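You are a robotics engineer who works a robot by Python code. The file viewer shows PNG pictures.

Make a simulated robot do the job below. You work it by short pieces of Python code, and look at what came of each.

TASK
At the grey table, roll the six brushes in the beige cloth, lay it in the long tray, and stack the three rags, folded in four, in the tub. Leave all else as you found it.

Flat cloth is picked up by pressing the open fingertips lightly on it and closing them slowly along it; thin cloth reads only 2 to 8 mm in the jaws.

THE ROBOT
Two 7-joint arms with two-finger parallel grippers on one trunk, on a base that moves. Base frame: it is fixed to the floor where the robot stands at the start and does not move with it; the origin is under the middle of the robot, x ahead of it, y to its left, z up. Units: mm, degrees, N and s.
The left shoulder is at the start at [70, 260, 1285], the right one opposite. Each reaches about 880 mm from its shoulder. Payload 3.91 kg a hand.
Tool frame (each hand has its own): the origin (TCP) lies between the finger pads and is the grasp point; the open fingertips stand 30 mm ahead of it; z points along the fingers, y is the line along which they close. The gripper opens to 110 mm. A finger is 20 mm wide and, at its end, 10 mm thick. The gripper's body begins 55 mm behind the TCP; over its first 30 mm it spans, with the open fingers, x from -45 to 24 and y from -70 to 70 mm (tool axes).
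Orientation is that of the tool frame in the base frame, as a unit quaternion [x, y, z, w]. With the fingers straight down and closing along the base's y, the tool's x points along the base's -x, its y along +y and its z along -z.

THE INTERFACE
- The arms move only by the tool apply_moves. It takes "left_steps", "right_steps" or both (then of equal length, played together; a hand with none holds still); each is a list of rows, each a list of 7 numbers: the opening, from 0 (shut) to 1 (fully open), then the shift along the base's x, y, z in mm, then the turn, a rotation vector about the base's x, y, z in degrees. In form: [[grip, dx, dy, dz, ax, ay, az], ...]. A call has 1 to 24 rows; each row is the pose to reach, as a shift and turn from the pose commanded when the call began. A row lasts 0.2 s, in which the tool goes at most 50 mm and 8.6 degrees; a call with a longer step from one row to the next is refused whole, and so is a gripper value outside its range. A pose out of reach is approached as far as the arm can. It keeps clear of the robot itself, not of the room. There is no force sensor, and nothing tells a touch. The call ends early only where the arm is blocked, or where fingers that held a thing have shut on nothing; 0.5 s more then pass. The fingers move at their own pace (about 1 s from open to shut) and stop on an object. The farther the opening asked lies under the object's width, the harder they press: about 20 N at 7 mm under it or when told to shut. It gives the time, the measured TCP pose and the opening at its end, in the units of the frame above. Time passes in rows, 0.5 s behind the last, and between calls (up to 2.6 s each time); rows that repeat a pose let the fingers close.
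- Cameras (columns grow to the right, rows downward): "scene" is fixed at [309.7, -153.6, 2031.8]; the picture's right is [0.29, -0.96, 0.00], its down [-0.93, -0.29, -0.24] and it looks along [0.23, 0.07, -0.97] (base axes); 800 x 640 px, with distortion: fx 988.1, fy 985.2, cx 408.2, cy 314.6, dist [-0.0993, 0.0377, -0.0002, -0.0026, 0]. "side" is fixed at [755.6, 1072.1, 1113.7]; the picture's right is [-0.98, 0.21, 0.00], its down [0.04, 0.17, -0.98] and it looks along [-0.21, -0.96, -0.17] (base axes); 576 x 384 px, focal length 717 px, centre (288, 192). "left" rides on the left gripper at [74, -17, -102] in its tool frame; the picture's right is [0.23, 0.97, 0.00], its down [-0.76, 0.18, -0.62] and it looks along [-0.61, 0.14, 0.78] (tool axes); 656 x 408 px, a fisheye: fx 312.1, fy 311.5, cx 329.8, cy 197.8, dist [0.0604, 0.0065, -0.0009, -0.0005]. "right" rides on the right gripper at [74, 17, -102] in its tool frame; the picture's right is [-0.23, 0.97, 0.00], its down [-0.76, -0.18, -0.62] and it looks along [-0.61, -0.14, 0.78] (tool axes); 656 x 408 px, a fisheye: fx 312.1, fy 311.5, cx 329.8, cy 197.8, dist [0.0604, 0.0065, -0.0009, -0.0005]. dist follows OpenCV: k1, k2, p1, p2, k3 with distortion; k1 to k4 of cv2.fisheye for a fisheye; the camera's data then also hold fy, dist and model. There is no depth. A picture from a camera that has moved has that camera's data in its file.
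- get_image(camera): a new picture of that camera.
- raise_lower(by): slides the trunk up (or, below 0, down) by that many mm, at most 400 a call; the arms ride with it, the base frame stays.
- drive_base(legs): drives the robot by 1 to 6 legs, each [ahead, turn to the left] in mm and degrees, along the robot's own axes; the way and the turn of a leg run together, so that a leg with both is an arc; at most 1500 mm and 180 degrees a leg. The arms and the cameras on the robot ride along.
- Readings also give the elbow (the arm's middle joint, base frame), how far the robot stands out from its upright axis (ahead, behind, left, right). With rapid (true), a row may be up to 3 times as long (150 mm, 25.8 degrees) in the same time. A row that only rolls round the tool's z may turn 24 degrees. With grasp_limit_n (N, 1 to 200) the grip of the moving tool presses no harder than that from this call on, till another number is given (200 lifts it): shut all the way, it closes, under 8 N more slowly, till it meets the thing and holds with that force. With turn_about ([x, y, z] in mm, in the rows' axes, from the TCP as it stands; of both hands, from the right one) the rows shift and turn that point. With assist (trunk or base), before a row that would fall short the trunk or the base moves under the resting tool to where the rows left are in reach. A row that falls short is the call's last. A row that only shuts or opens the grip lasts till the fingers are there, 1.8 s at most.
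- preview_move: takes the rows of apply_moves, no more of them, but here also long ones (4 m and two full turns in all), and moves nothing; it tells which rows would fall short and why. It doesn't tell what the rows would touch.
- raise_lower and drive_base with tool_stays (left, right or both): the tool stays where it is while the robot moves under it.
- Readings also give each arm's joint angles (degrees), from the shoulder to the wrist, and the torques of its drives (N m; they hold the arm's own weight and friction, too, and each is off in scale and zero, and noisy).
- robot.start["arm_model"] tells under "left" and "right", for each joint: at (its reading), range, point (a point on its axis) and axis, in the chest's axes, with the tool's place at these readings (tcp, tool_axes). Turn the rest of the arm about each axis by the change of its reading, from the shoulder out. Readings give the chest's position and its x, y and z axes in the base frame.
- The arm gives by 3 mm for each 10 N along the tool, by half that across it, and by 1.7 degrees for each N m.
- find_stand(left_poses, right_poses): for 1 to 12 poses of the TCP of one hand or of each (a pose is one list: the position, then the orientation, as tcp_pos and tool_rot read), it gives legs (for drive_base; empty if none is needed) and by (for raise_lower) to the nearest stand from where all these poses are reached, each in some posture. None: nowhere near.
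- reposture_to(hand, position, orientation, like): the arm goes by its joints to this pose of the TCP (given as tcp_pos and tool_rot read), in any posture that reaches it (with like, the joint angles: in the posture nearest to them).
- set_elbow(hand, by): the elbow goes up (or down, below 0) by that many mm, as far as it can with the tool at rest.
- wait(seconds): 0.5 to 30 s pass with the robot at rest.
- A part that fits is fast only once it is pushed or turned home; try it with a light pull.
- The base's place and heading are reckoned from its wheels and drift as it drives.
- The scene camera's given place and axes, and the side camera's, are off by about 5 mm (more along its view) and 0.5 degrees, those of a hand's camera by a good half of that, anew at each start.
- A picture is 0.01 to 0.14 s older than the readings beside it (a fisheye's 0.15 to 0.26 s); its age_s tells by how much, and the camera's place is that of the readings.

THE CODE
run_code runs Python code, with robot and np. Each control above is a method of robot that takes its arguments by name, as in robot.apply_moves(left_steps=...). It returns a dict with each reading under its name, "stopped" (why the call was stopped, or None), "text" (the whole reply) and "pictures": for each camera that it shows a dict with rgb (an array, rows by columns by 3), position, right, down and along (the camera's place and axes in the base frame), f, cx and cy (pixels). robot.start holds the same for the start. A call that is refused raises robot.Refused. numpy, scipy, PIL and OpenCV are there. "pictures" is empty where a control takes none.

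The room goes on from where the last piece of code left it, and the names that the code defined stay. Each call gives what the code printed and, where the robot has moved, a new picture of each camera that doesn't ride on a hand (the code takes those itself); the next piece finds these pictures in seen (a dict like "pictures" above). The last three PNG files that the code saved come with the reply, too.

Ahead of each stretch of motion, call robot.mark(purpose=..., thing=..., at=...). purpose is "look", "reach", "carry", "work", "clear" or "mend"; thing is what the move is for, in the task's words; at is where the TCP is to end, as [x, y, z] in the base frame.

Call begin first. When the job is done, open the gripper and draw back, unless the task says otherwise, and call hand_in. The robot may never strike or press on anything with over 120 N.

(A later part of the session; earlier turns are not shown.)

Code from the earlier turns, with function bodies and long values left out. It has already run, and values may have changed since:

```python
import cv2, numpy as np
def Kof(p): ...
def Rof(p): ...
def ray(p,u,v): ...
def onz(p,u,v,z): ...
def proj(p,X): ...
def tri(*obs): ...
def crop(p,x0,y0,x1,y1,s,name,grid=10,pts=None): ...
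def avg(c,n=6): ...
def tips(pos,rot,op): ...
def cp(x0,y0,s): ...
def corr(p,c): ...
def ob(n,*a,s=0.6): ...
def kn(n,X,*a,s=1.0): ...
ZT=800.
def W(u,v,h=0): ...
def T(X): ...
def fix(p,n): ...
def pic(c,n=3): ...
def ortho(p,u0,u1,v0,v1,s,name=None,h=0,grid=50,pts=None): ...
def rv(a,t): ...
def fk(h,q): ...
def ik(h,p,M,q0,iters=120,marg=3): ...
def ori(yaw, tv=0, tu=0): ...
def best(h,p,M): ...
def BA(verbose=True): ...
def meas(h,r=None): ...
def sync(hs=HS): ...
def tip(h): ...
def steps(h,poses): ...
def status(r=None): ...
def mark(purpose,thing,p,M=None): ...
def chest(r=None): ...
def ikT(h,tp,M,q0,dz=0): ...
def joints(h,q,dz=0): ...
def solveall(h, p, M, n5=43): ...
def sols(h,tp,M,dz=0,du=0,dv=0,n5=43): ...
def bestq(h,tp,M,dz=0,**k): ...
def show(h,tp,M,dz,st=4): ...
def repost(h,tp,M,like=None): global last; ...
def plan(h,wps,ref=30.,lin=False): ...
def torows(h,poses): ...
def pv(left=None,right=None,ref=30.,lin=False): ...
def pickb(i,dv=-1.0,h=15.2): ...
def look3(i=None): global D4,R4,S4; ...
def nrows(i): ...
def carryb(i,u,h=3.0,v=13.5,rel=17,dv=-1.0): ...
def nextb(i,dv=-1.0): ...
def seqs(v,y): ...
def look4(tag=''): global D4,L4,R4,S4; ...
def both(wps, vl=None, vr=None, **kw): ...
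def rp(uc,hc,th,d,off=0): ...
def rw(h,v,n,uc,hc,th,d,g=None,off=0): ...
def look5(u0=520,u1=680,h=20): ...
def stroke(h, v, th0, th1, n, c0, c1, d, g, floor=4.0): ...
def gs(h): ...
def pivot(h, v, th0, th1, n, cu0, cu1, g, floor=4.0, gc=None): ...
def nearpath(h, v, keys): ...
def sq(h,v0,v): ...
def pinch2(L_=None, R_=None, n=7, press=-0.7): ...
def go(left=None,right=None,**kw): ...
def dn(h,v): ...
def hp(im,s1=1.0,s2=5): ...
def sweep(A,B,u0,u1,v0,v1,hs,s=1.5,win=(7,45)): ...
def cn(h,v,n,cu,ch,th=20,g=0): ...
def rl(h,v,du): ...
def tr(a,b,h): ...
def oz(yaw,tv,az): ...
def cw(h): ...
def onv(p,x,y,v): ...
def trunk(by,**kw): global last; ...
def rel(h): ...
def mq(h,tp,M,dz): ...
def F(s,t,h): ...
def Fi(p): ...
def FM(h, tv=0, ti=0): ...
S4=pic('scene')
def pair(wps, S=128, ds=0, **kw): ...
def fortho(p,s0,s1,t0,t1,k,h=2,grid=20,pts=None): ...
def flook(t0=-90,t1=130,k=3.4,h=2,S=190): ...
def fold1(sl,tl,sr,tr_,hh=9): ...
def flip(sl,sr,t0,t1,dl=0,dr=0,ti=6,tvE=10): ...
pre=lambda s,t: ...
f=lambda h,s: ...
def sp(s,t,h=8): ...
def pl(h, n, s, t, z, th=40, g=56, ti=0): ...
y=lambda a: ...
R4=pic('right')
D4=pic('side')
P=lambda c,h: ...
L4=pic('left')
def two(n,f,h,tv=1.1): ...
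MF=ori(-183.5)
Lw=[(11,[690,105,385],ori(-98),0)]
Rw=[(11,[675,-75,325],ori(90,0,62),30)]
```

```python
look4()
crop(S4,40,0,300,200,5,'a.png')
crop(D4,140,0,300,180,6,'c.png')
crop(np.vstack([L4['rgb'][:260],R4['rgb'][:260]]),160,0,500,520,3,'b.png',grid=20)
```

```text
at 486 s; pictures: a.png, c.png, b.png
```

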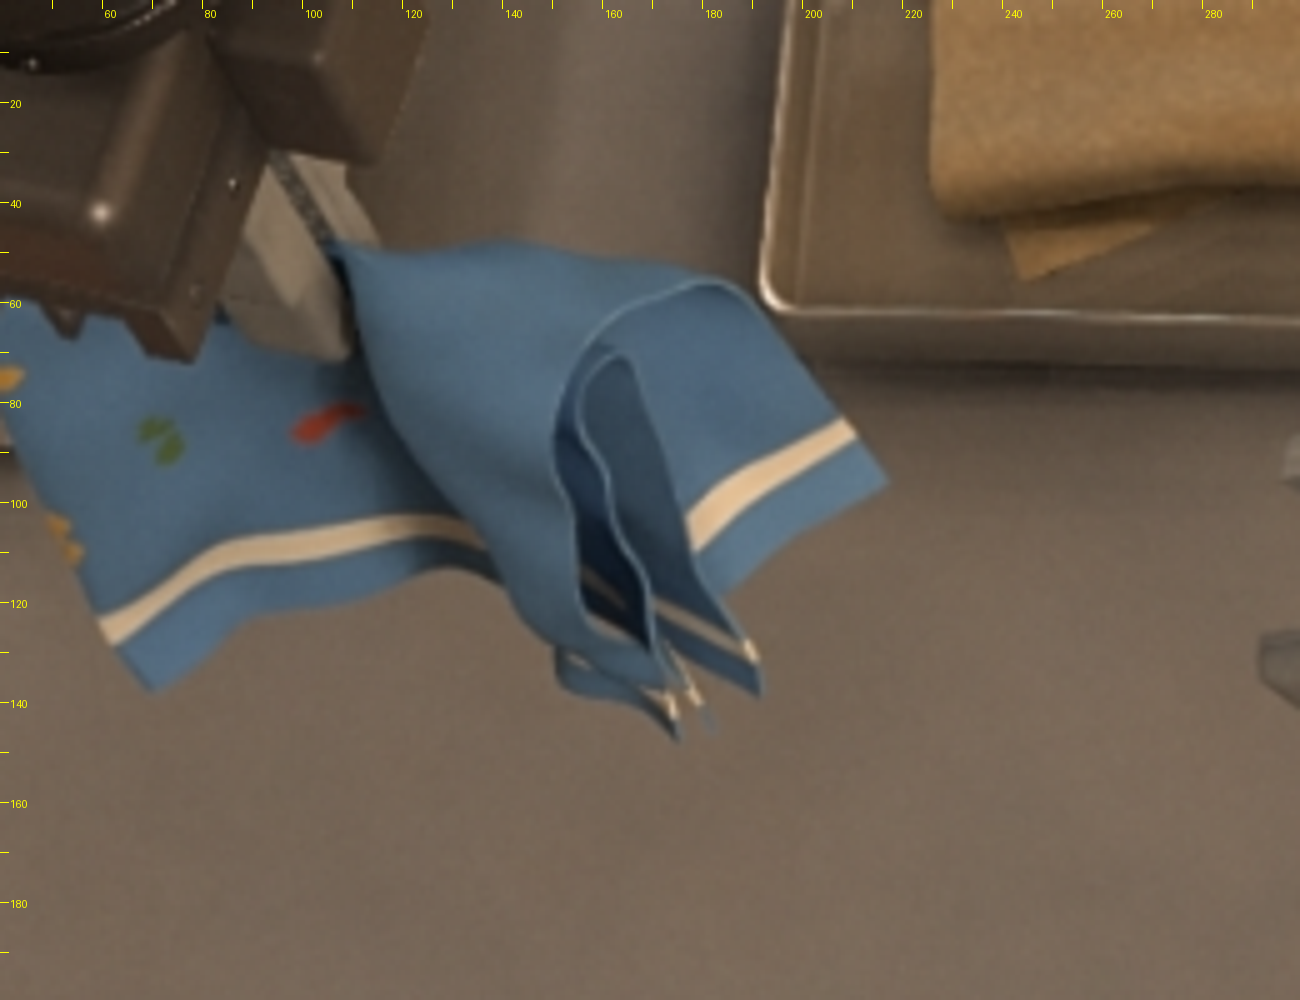

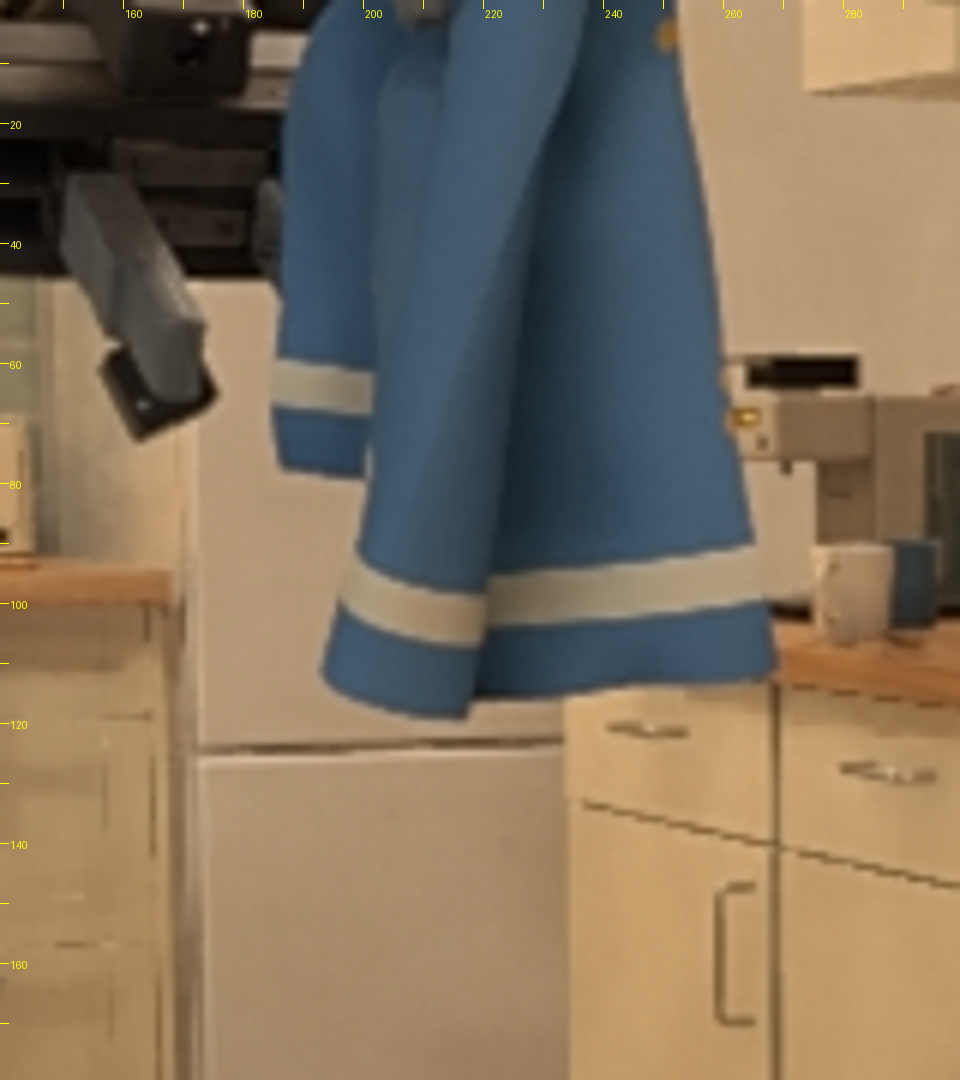

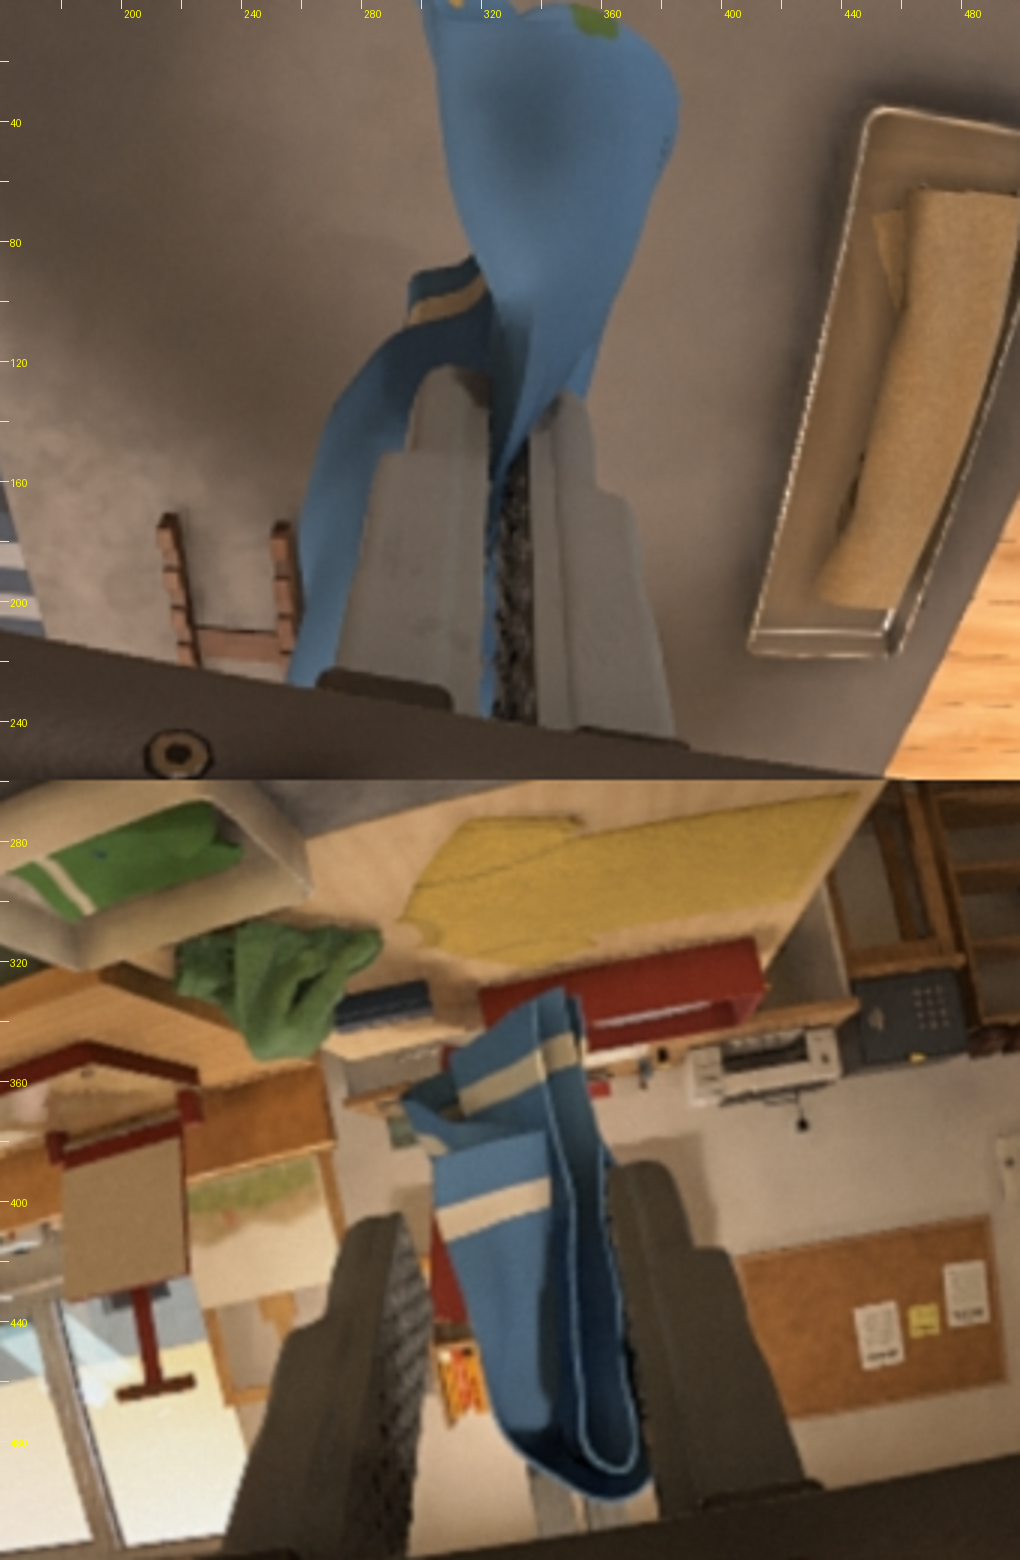

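```python
look4()
status()
import inspect
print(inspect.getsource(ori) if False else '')
crop(S4,140,40,280,200,6,'a.png')
crop(R4,230,30,470,230,4,'b.png')
crop(D4,120,20,280,160,6,'c.png')
```

```text
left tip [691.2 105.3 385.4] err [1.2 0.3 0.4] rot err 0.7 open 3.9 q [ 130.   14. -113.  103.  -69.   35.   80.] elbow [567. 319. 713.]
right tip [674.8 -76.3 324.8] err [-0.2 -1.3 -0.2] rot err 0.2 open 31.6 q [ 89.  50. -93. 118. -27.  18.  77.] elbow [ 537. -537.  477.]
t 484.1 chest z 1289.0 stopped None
at 486 s; pictures: a.png, b.png, c.png
```

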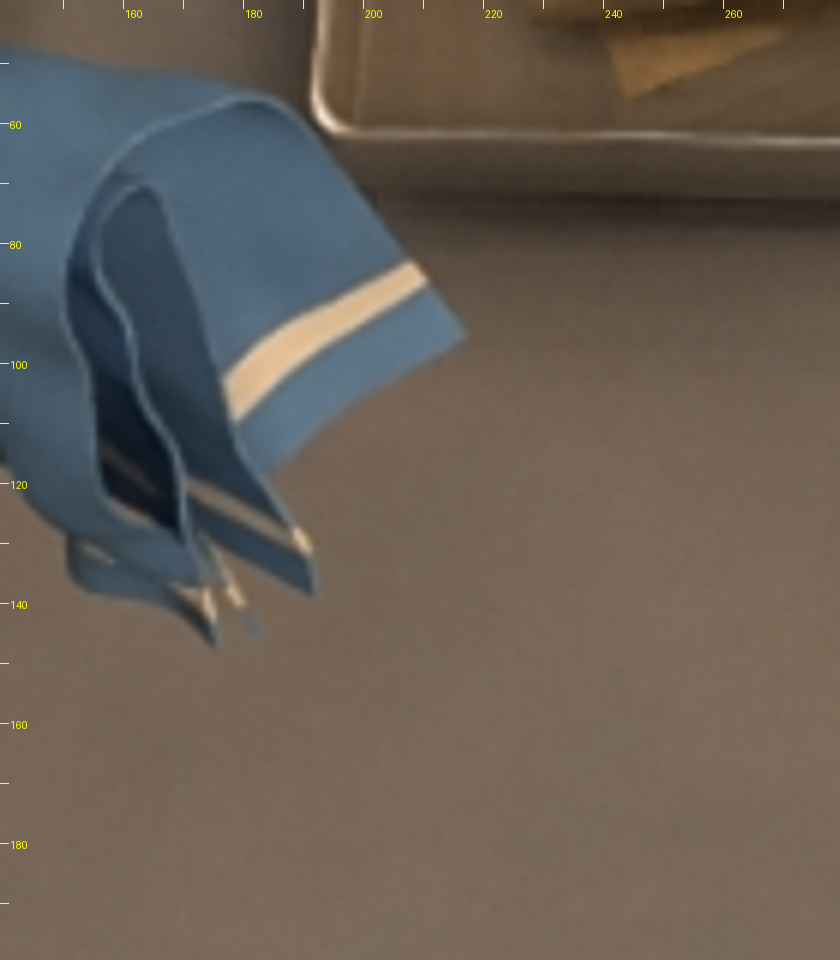

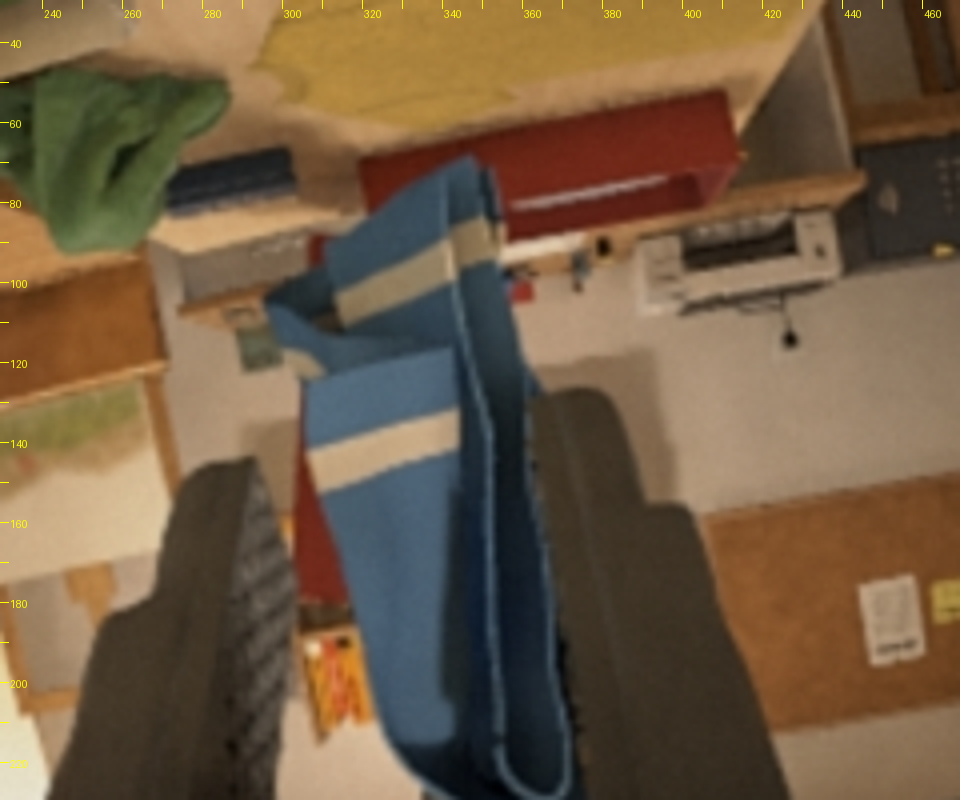

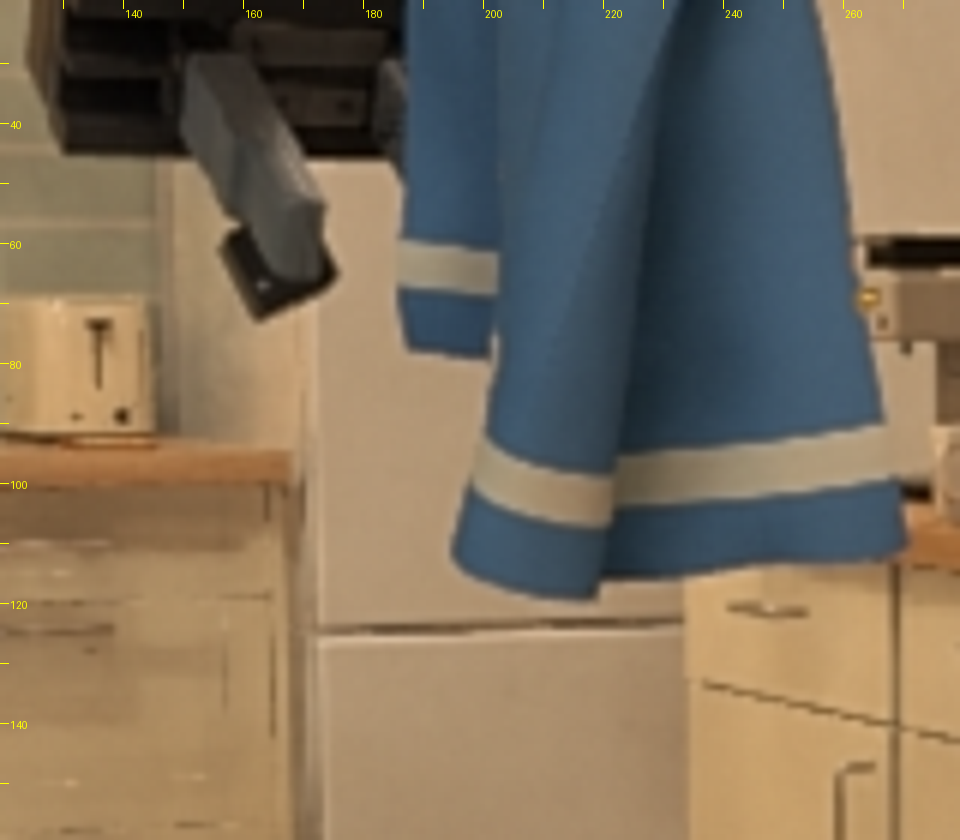

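```python
from PIL import Image
for nm,a in [('corner',((S4,217.5,95.5),(R4,343,117))),('stripe lo',((S4,210.5,86),(R4,344,131.5))),('stripe hi',((S4,208,82.5),(R4,344.5,141.5)))]:
    X,e=tri(*a); print(nm,np.round(T(X),1),e, 'in D4',np.round(proj(D4,X),1))
Image.fromarray(S4['rgb']).save('a.png'); Image.fromarray(R4['rgb']).save('b.png'); Image.fromarray(D4['rgb']).save('c.png')
print(np.round(ori(90,0,62),2)); print(np.round(ori(-98),2))
print(tip('left'),tip('right'))
```

```text
corner [682.5   8.6 307. ] [13.6 13.6] in D4 [[201.3  71.9]]
stripe lo [685.4  14.4 318.4] [14.9 14.9] in D4 [[200.3  62.7]]
stripe hi [686.1  15.7 325.8] [14.3 14.3] in D4 [[200.   56.6]]
[[-0.  -1.   0. ]
 [-0.5  0.   0.9]
 [-0.9  0.  -0.5]]
[[ 0.1  1.   0. ]
 [ 1.  -0.1  0. ]
 [ 0.   0.  -1. ]]
[690. 105. 385.] [675. -75. 325.]
at 486 s; pictures: a.png, b.png, c.png
```

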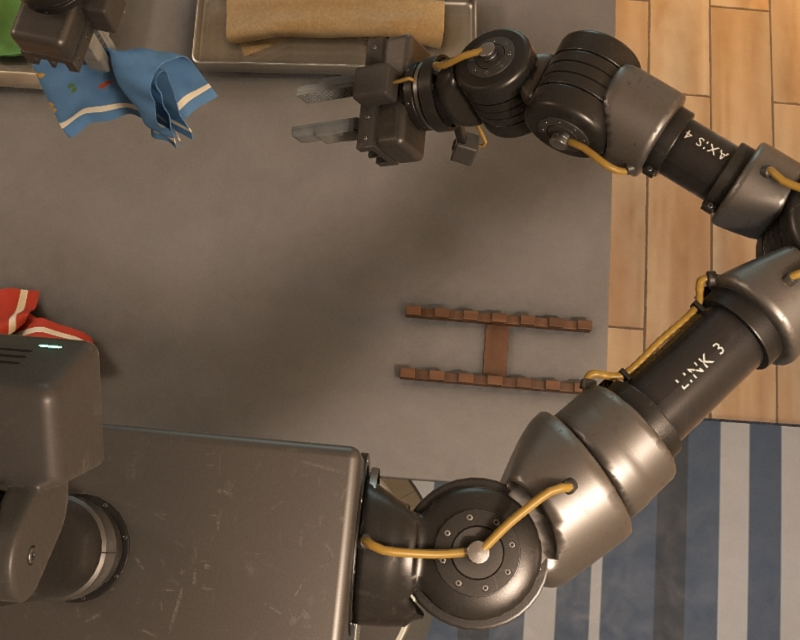

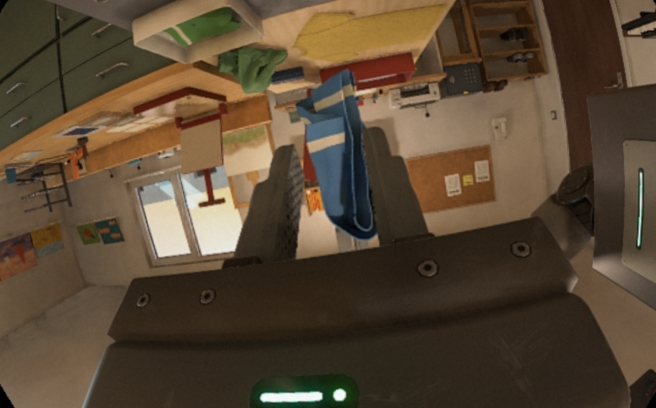

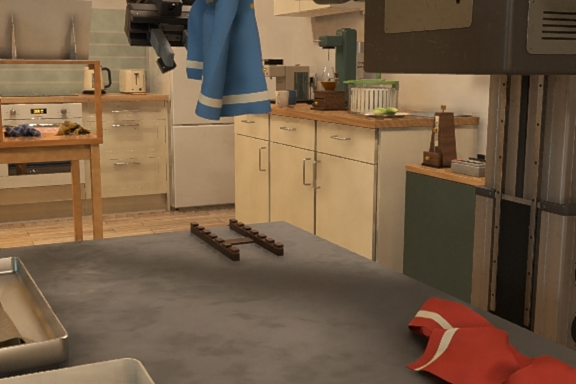

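```python
for nm,a in [('corner',((S4,217.5,95.5),(R4,305.5,124.5))),('stripe lo',((S4,210.5,86),(R4,306,142))),('stripe hi',((S4,208,82.5),(R4,308.5,152)))]:
    X,e=tri(*a); print(nm,np.round(T(X),1),e, 'in D4',np.round(proj(D4,X),1))
# epipolar: project S4 rays into R4
im=Image.fromarray(R4['rgb']).crop((270,50,400,240)).resize((130*5,190*5),Image.LANCZOS)
from PIL import ImageDraw
d=ImageDraw.Draw(im)
for (x,y),col in [((217.5,95.5),'red'),((210.5,86),'yellow'),((195,66),'cyan'),((182,56),'magenta'),((184,118),'lime'),((192,138),'white'),((163,70),'orange')]:
    pts=[]
    for h in range(220,400,10):
        X=onz(S4,x,y,ZT+h); q=proj(R4,X)[0]; pts.append(((q[0]-270)*5,(q[1]-50)*5))
        if h%20==0: d.text(pts[-1],str(h),fill=col)
    d.line(pts,fill=col)
im.save('a.png')
```

```text
corner [700.1  11.4 300.8] [0.3 0.3] in D4 [[188.5  77.1]]
stripe lo [703.6  16.6 314.1] [0.4 0.4] in D4 [[186.8  66.2]]
stripe hi [703.4  17.5 322.3] [0.3 0.3] in D4 [[187.   59.4]]
at 486 s; pictures: a.png
```

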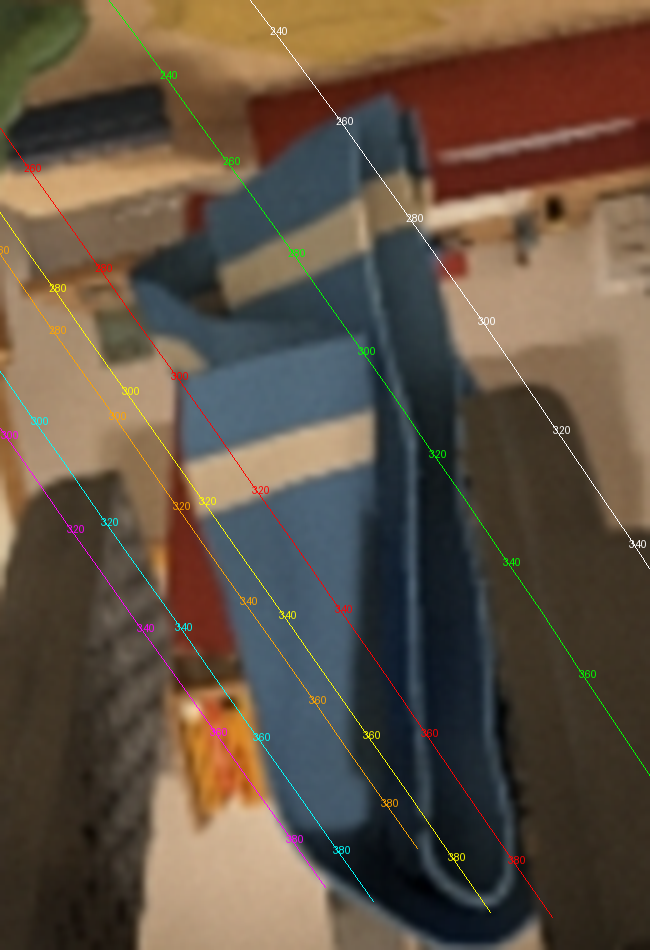

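```python
print('hem',np.round(T(onz(S4,184,118,ZT+298)),1), 'edge up',np.round(T(onz(S4,195,66,ZT+372)),1))
# inner layer's edge: for points on its edge in S4 find the height where they meet the edge in R4
ed=np.array([(342,70),(341,90),(344,105),(349,125),(352,145),(352,170),(353,195),(354,215),(357,225)],float)
def dist_poly(q,P):
    best=1e9
    for a,b in zip(P[:-1],P[1:]):
        t=np.clip(np.dot(q-a,b-a)/np.dot(b-a,b-a),0,1); best=min(best,np.linalg.norm(a+t*(b-a)-q))
    return best
for x,y in [(192,138),(189,127),(184,119),(179,111),(176,101),(173,90),(169,79)]:
    hs=np.arange(230,400,1.0); ds=[dist_poly(proj(R4,onz(S4,x,y,ZT+h))[0],ed) for h in hs]
    h=hs[np.argmin(ds)]; print((x,y),np.round(T(onz(S4,x,y,ZT+h)),1),round(min(ds),1))
print(np.round(oz(90,0,0),2)); print(np.round(oz(90,80,110),2)); print(np.round(W(1,0,0)-W(0,0,0),3))
```

```text
hem [674.2  42.7 298. ] edge up [695.8  19.2 372. ]
(192, 138) [666.4  40.1 266. ] 0.2
(189, 127) [668.7  38.7 289. ] 0.0
(184, 119) [667.9  39.2 310. ] 0.3
(179, 111) [669.   40.8 326. ] 0.3
(176, 101) [672.1  40.7 342. ] 0.3
(173, 90) [675.1  40.  360. ] 0.2
(169, 79) [678.   40.3 377. ] 0.3
[[-0. -1.  0.]
 [-1.  0.  0.]
 [ 0.  0. -1.]]
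[[ 0.9  0.1 -0.3]
 [ 0.3 -0.2  0.9]
 [-0.  -1.  -0.2]]
[1.  0.2 0. ]
at 486 s; pictures: none, as the robot has not moved
```

```python
def frame(z,y):
    z=np.array(z,float); z/=np.linalg.norm(z); y=np.array(y,float); y-=z*np.dot(y,z); y/=np.linalg.norm(y)
    return np.column_stack([np.cross(y,z),y,z])
Mg=frame((-0.53,0.84,-0.12),(-0.82,-0.52,0.22))
pg=np.array([687.3,35.0,314.5]); dz=Mg[:,2]
w=[(5,list(pg-48*dz),Mg,28),(3,list(pg),Mg,28)]
ok=pv(None,w); print(ok)
if ok:
    mark('mend','blue rag',list(pg),Mg)
    go(right=w)
    look4(); status()
    crop(S4,140,20,300,160,6,'a.png')
    crop(R4,230,60,470,260,4,'b.png')
    crop(D4,120,20,280,160,6,'c.png')
```

```text
right 8 rows; max step 23.1 mm 7.4 deg
every row is in reach
True
left tip [690.9 104.4 384.8] err [ 0.9 -0.6 -0.2] rot err 0.7 open 3.9 q [ 130.   14. -113.  103.  -69.   35.   80.] elbow [567. 319. 712.]
right tip [687.4  33.8 313.8] err [ 0.1 -1.2 -0.7] rot err 0.2 open 28.5 q [ 79.  23. -92.  80. -25.  61.  70.] elbow [ 624. -385.  412.]
t 488.1 chest z 1289.0 stopped None
left tip [690.9 104.4 384.8] err [ 0.9 -0.6 -0.2] rot err 0.7 open 3.9 q [ 130.   14. -113.  103.  -69.   35.   80.] elbow [567. 319. 712.]
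right tip [687.4  33.8 313.8] err [ 0.1 -1.2 -0.7] rot err 0.2 open 28.5 q [ 79.  23. -92.  80. -25.  61.  70.] elbow [ 624. -385.  412.]
t 488.1 chest z 1289.0 stopped None
at 488 s; pictures: scene, side, a.png, b.png, c.png
```

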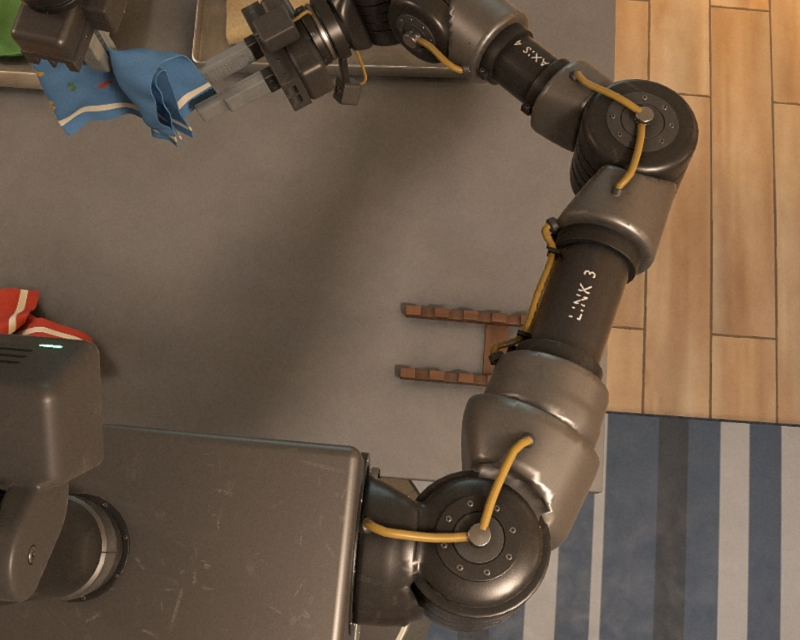

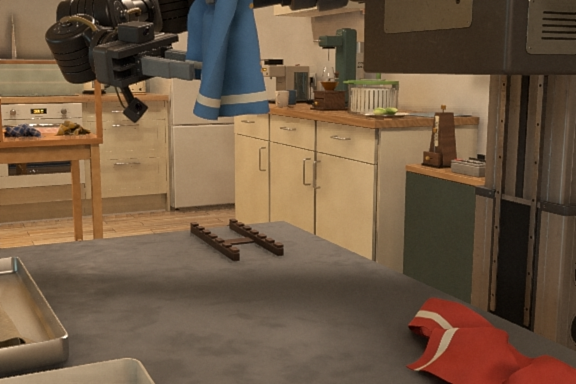

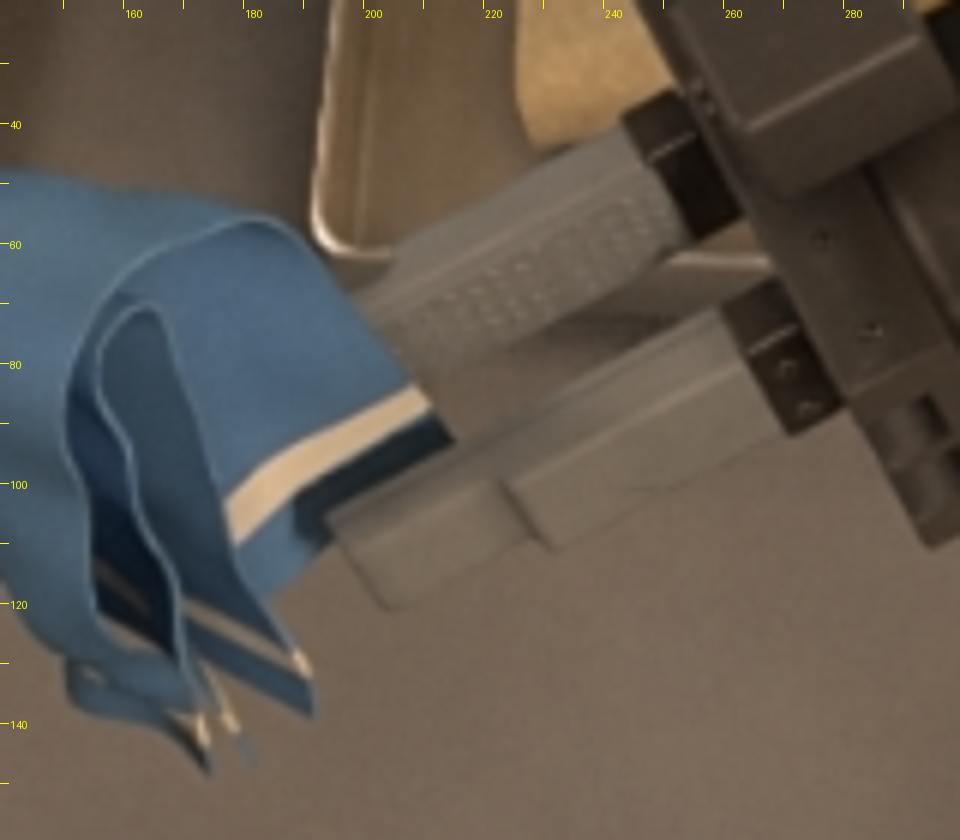

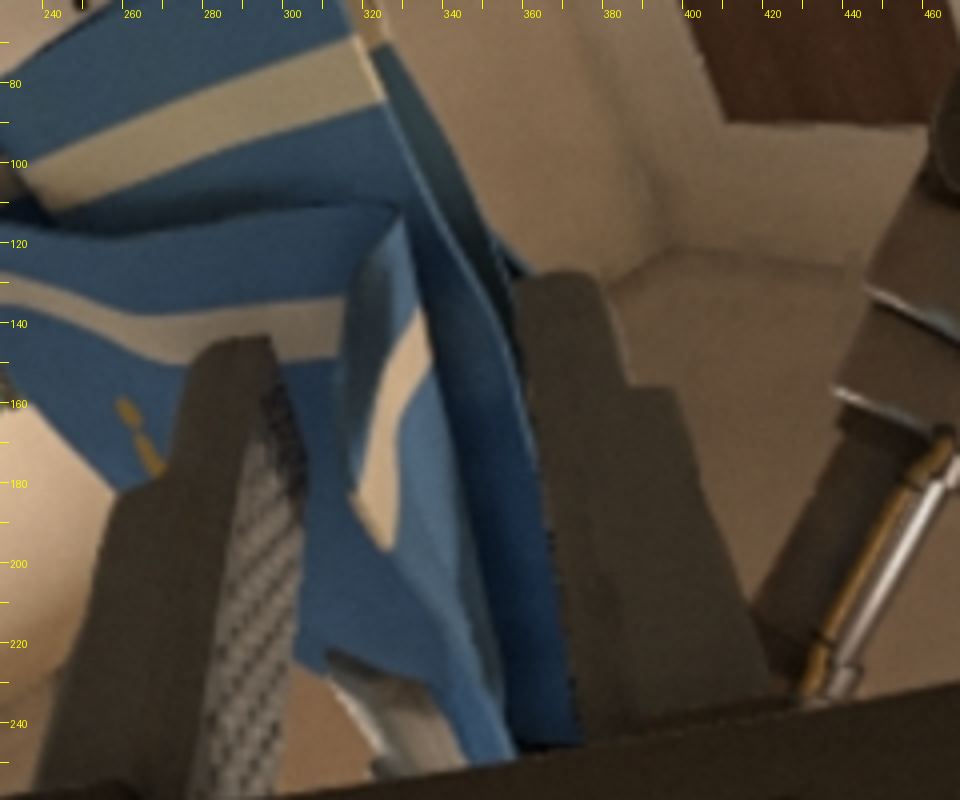

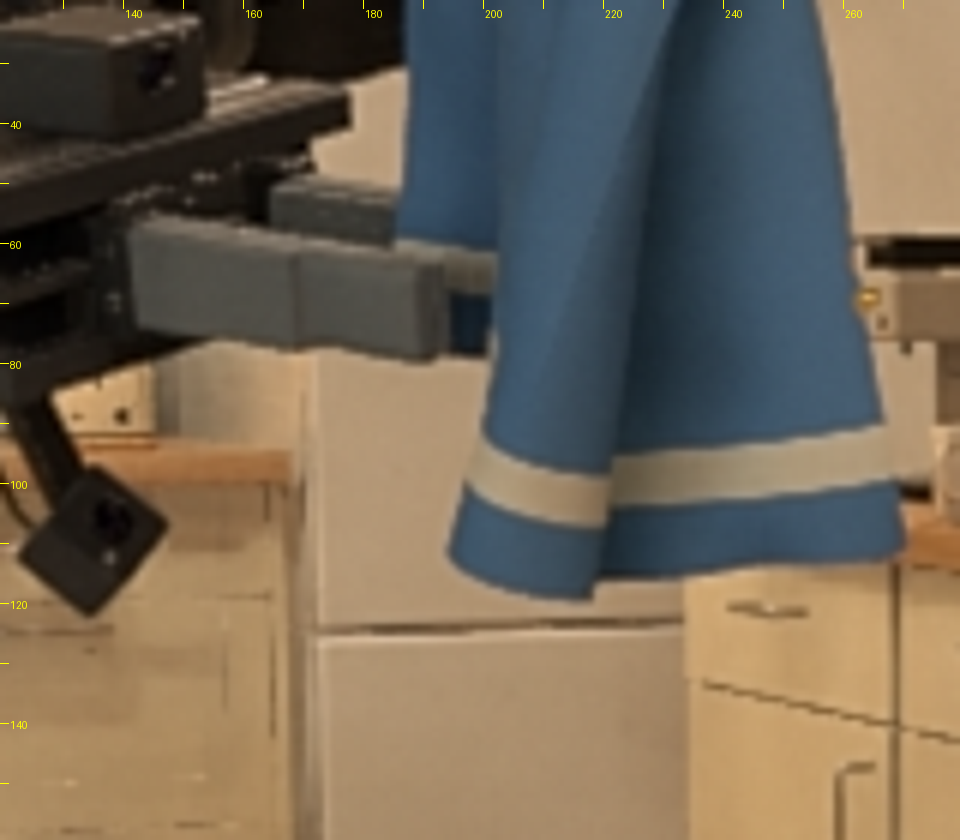

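```python
go(right=[(4,None,None,0),(2,)])
status()
R4=pic('right'); crop(R4,230,60,470,260,4,'b.png')
```

```text
left tip [691.  104.8 384.7] err [ 1.  -0.2 -0.3] rot err 0.7 open 3.9 q [ 130.   14. -113.  103.  -69.   35.   80.] elbow [567. 319. 712.]
right tip [688.   33.7 313.8] err [ 0.7 -1.3 -0.7] rot err 0.2 open 2.0 q [ 79.  23. -92.  80. -25.  62.  70.] elbow [ 624. -385.  412.]
t 490.8 chest z 1289.0 stopped None
left tip [691.  104.8 384.7] err [ 1.  -0.2 -0.3] rot err 0.7 open 3.9 q [ 130.   14. -113.  103.  -69.   35.   80.] elbow [567. 319. 712.]
right tip [688.   33.7 313.8] err [ 0.7 -1.3 -0.7] rot err 0.2 open 2.0 q [ 79.  23. -92.  80. -25.  62.  70.] elbow [ 624. -385.  412.]
t 490.8 chest z 1289.0 stopped None
at 491 s; pictures: scene, side, b.png
```

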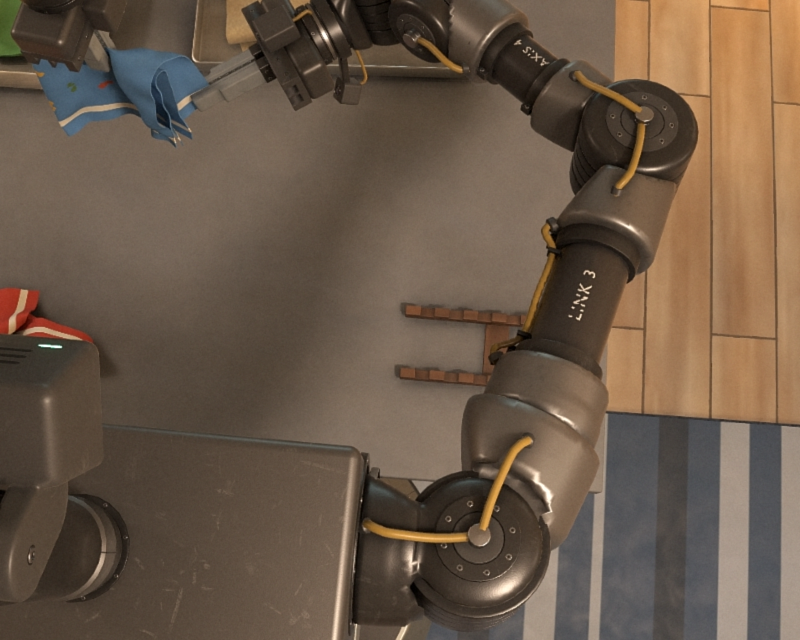

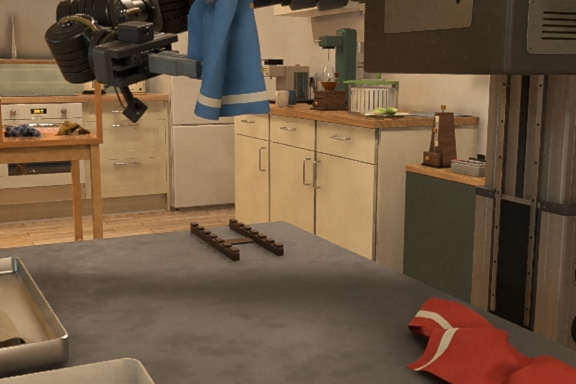

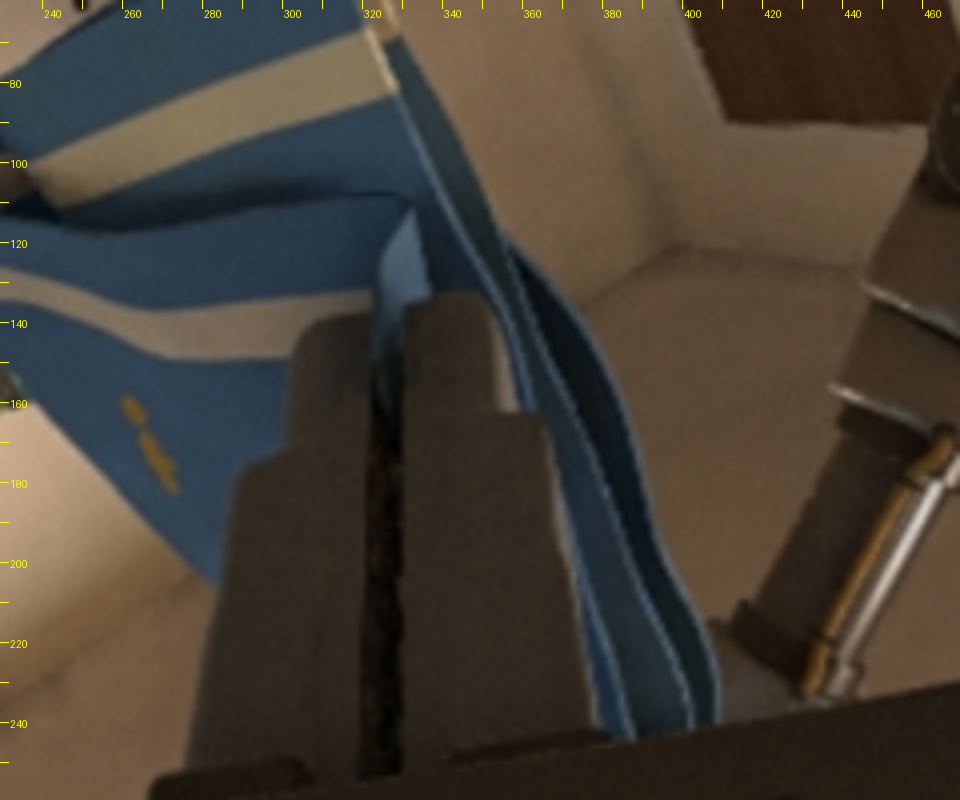

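```python
M1=frame((-0.35,0.80,-0.48),(-0.92,-0.38,0.05))
wr=[(3,[692,-5,358],M1,0),(3,[695,-35,395],ori(90,0,40),0),(6,[700,-90,405],ori(90,0,0),0),(4,)]
wl=[(2,),(2,[690,108,388],None,30),(2,[690,135,400],ori(-96,0,-10),30),(10,[665,110,240],ori(-90,0,-65),30)]
ok=pv(wl,wr)
if ok:
    mark('mend','blue rag',[700,-90,405],ori(90))
    go(left=wl,right=wr)
    look4()
```

```text
left 16 rows; max step 35.5 mm 5.5 deg
right 16 rows; max step 24.0 mm 10.1 deg
every row is in reach
Traceback (most recent call last):
  File "code184", line 7, in <module>
    go(left=wl,right=wr)
    ~~^^^^^^^^^^^^^^^^^^
  File "code59", line 4, in go
    r=_go(left=left,right=right,**kw)
  File "code11", line 50, in go
    elif not kw.get('rapid') and (a>50 or b>8.6): raise ValueError('step too long %s %.1f %.1f'%(h,a,b))
                                                  ^^^^^^^^^^^^^^^^^^^^^^^^^^^^^^^^^^^^^^^^^^^^^^^^^^^^^^
ValueError: step too long right 24.0 10.1
at 491 s; pictures: scene, side
```

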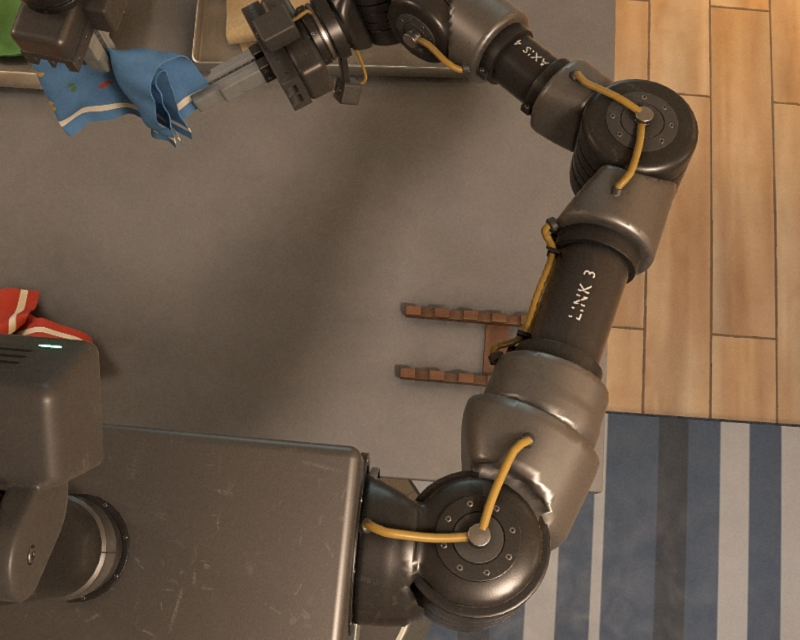

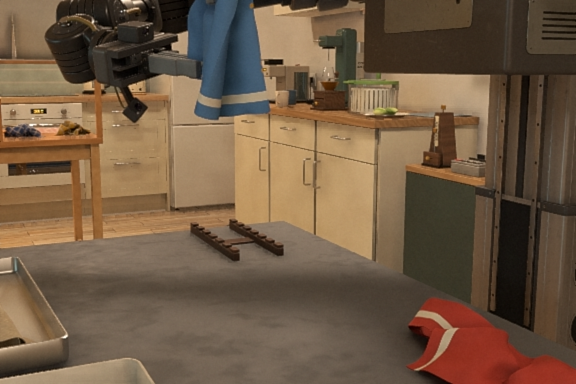

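```python
wr=[(3,[692,-5,358],M1,0),(4,[695,-40,397],ori(90,0,40),0),(6,[700,-90,405],ori(90,0,0),0),(3,)]
ok=pv(wl,wr)
if ok:
    mark('mend','blue rag',[700,-90,405],ori(90))
    go(left=wl,right=wr)
    look4()
```

```text
left 16 rows; max step 35.5 mm 5.5 deg
right 16 rows; max step 24.8 mm 8.1 deg
every row is in reach
left tip [666.1 109.9 239.8] err [ 1.1 -0.1 -0.2] rot err 0.5 open 30.0 q [  84.   55. -107.  114.  -15.   23.   64.] elbow [512. 547. 449.]
right tip [700.5 -91.1 405. ] err [ 0.5 -1.1  0. ] rot err 0.2 open 2.0 q [ 131.   10. -113.   97.  -70.   38.   86.] elbow [ 565. -301.  723.]
t 494.6 chest z 1290.5 stopped None
at 495 s; pictures: scene, side, c.png, b.png
```

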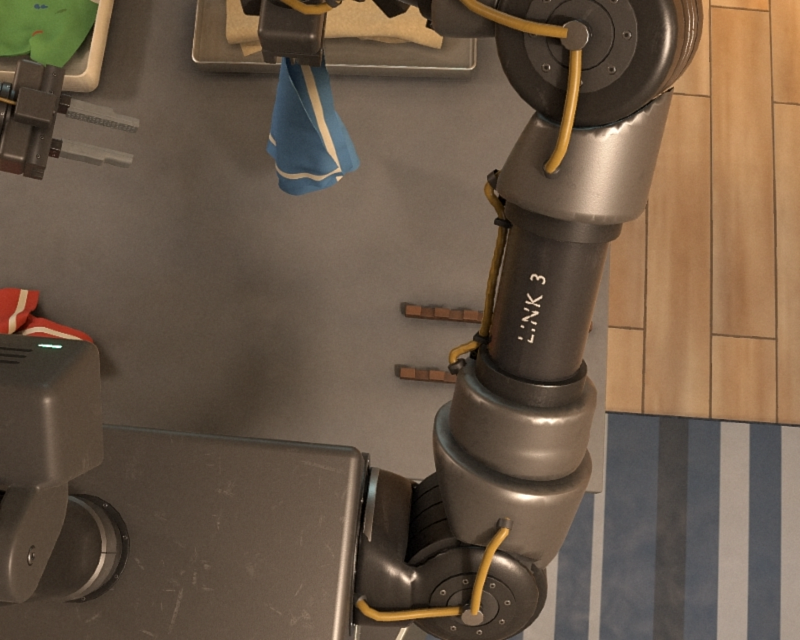

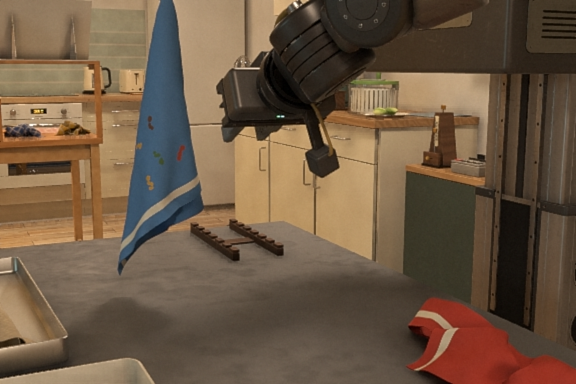

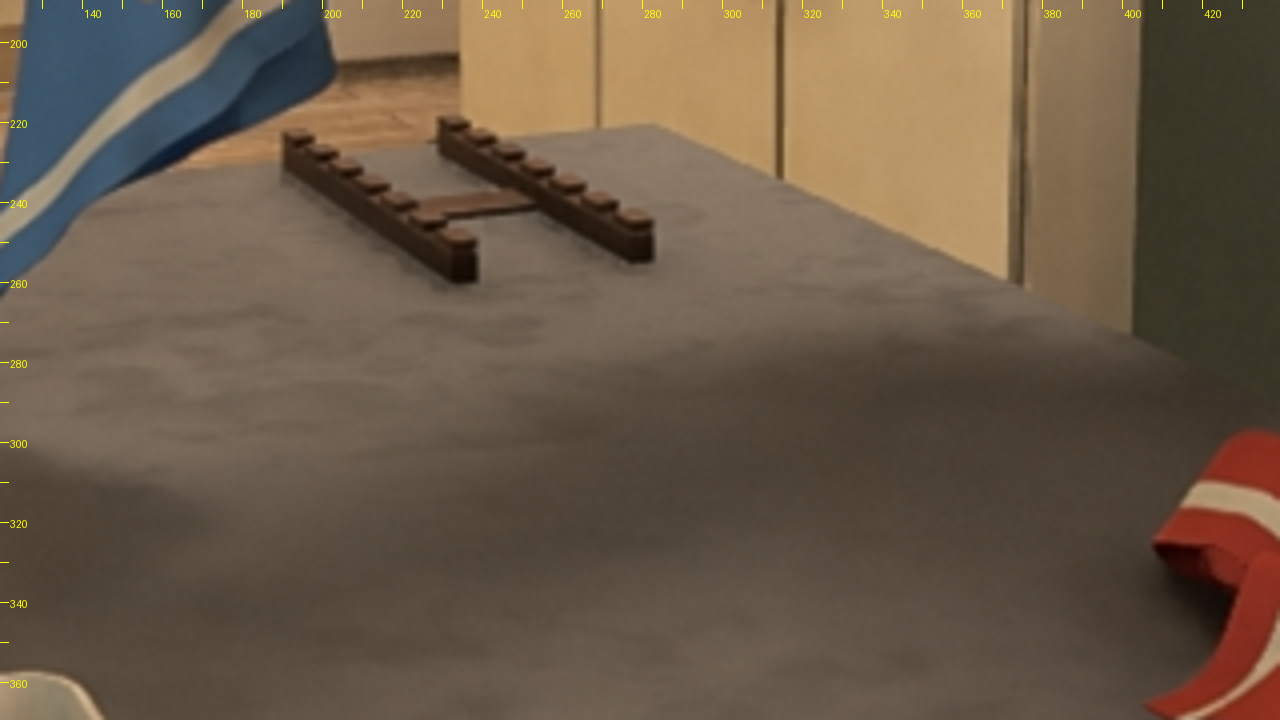

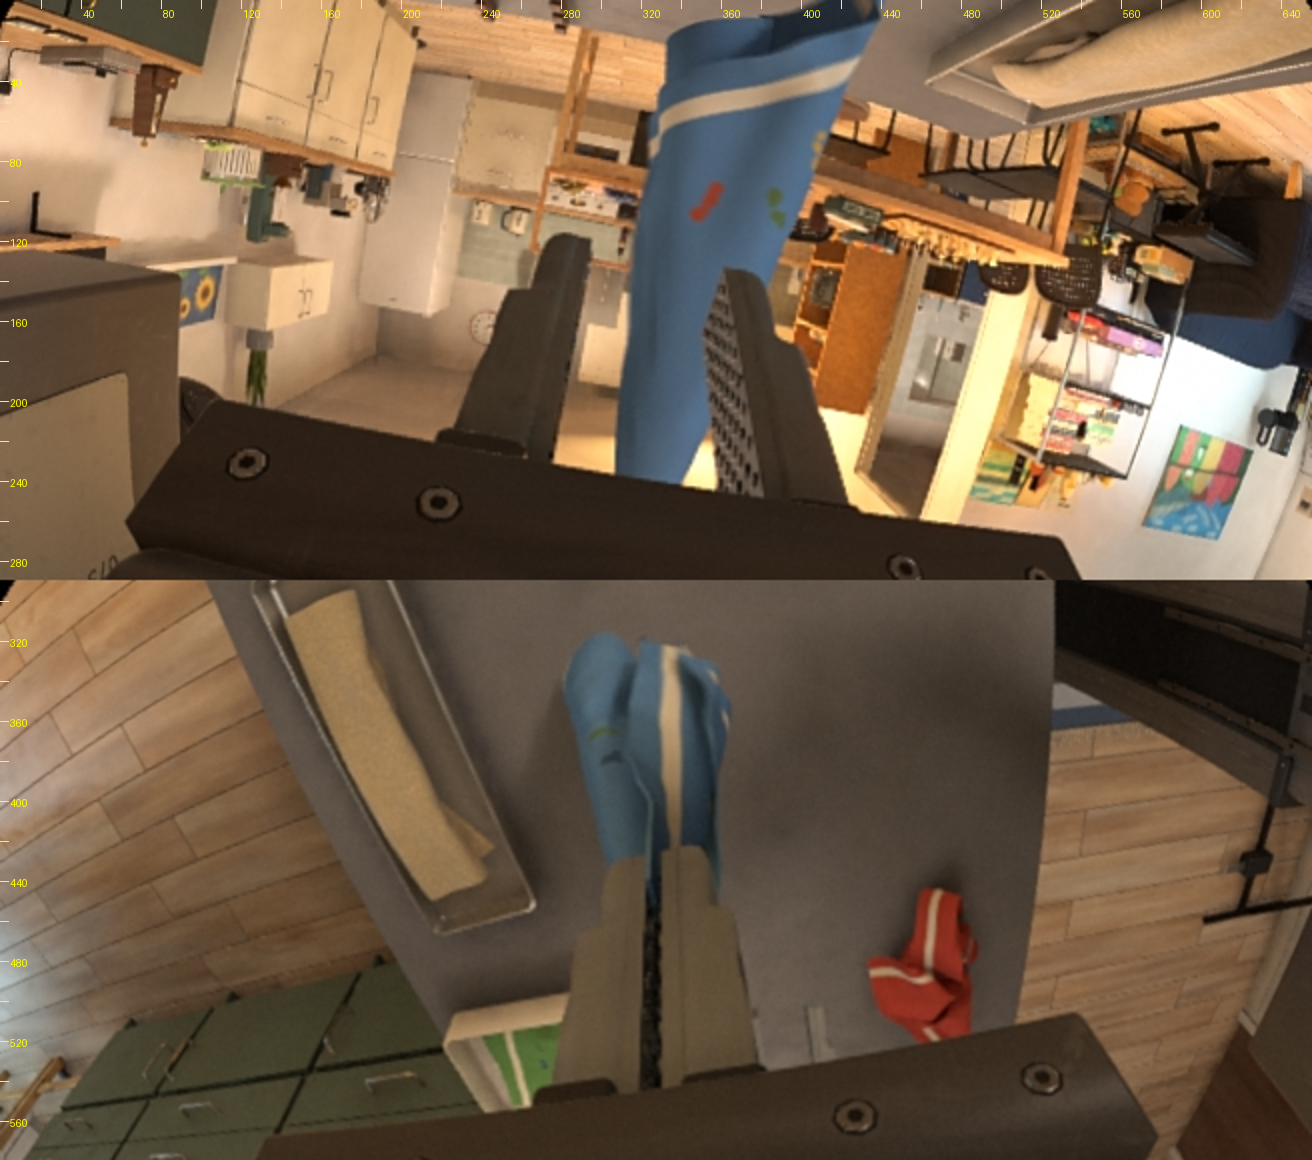

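```python
look4()
crop(S4,250,40,380,210,6,'a.png')
crop(R4,260,10,390,150,7,'b.png')
crop(D4,100,100,230,290,5,'c.png')
```

```text
at 498 s; pictures: a.png, b.png, c.png
```

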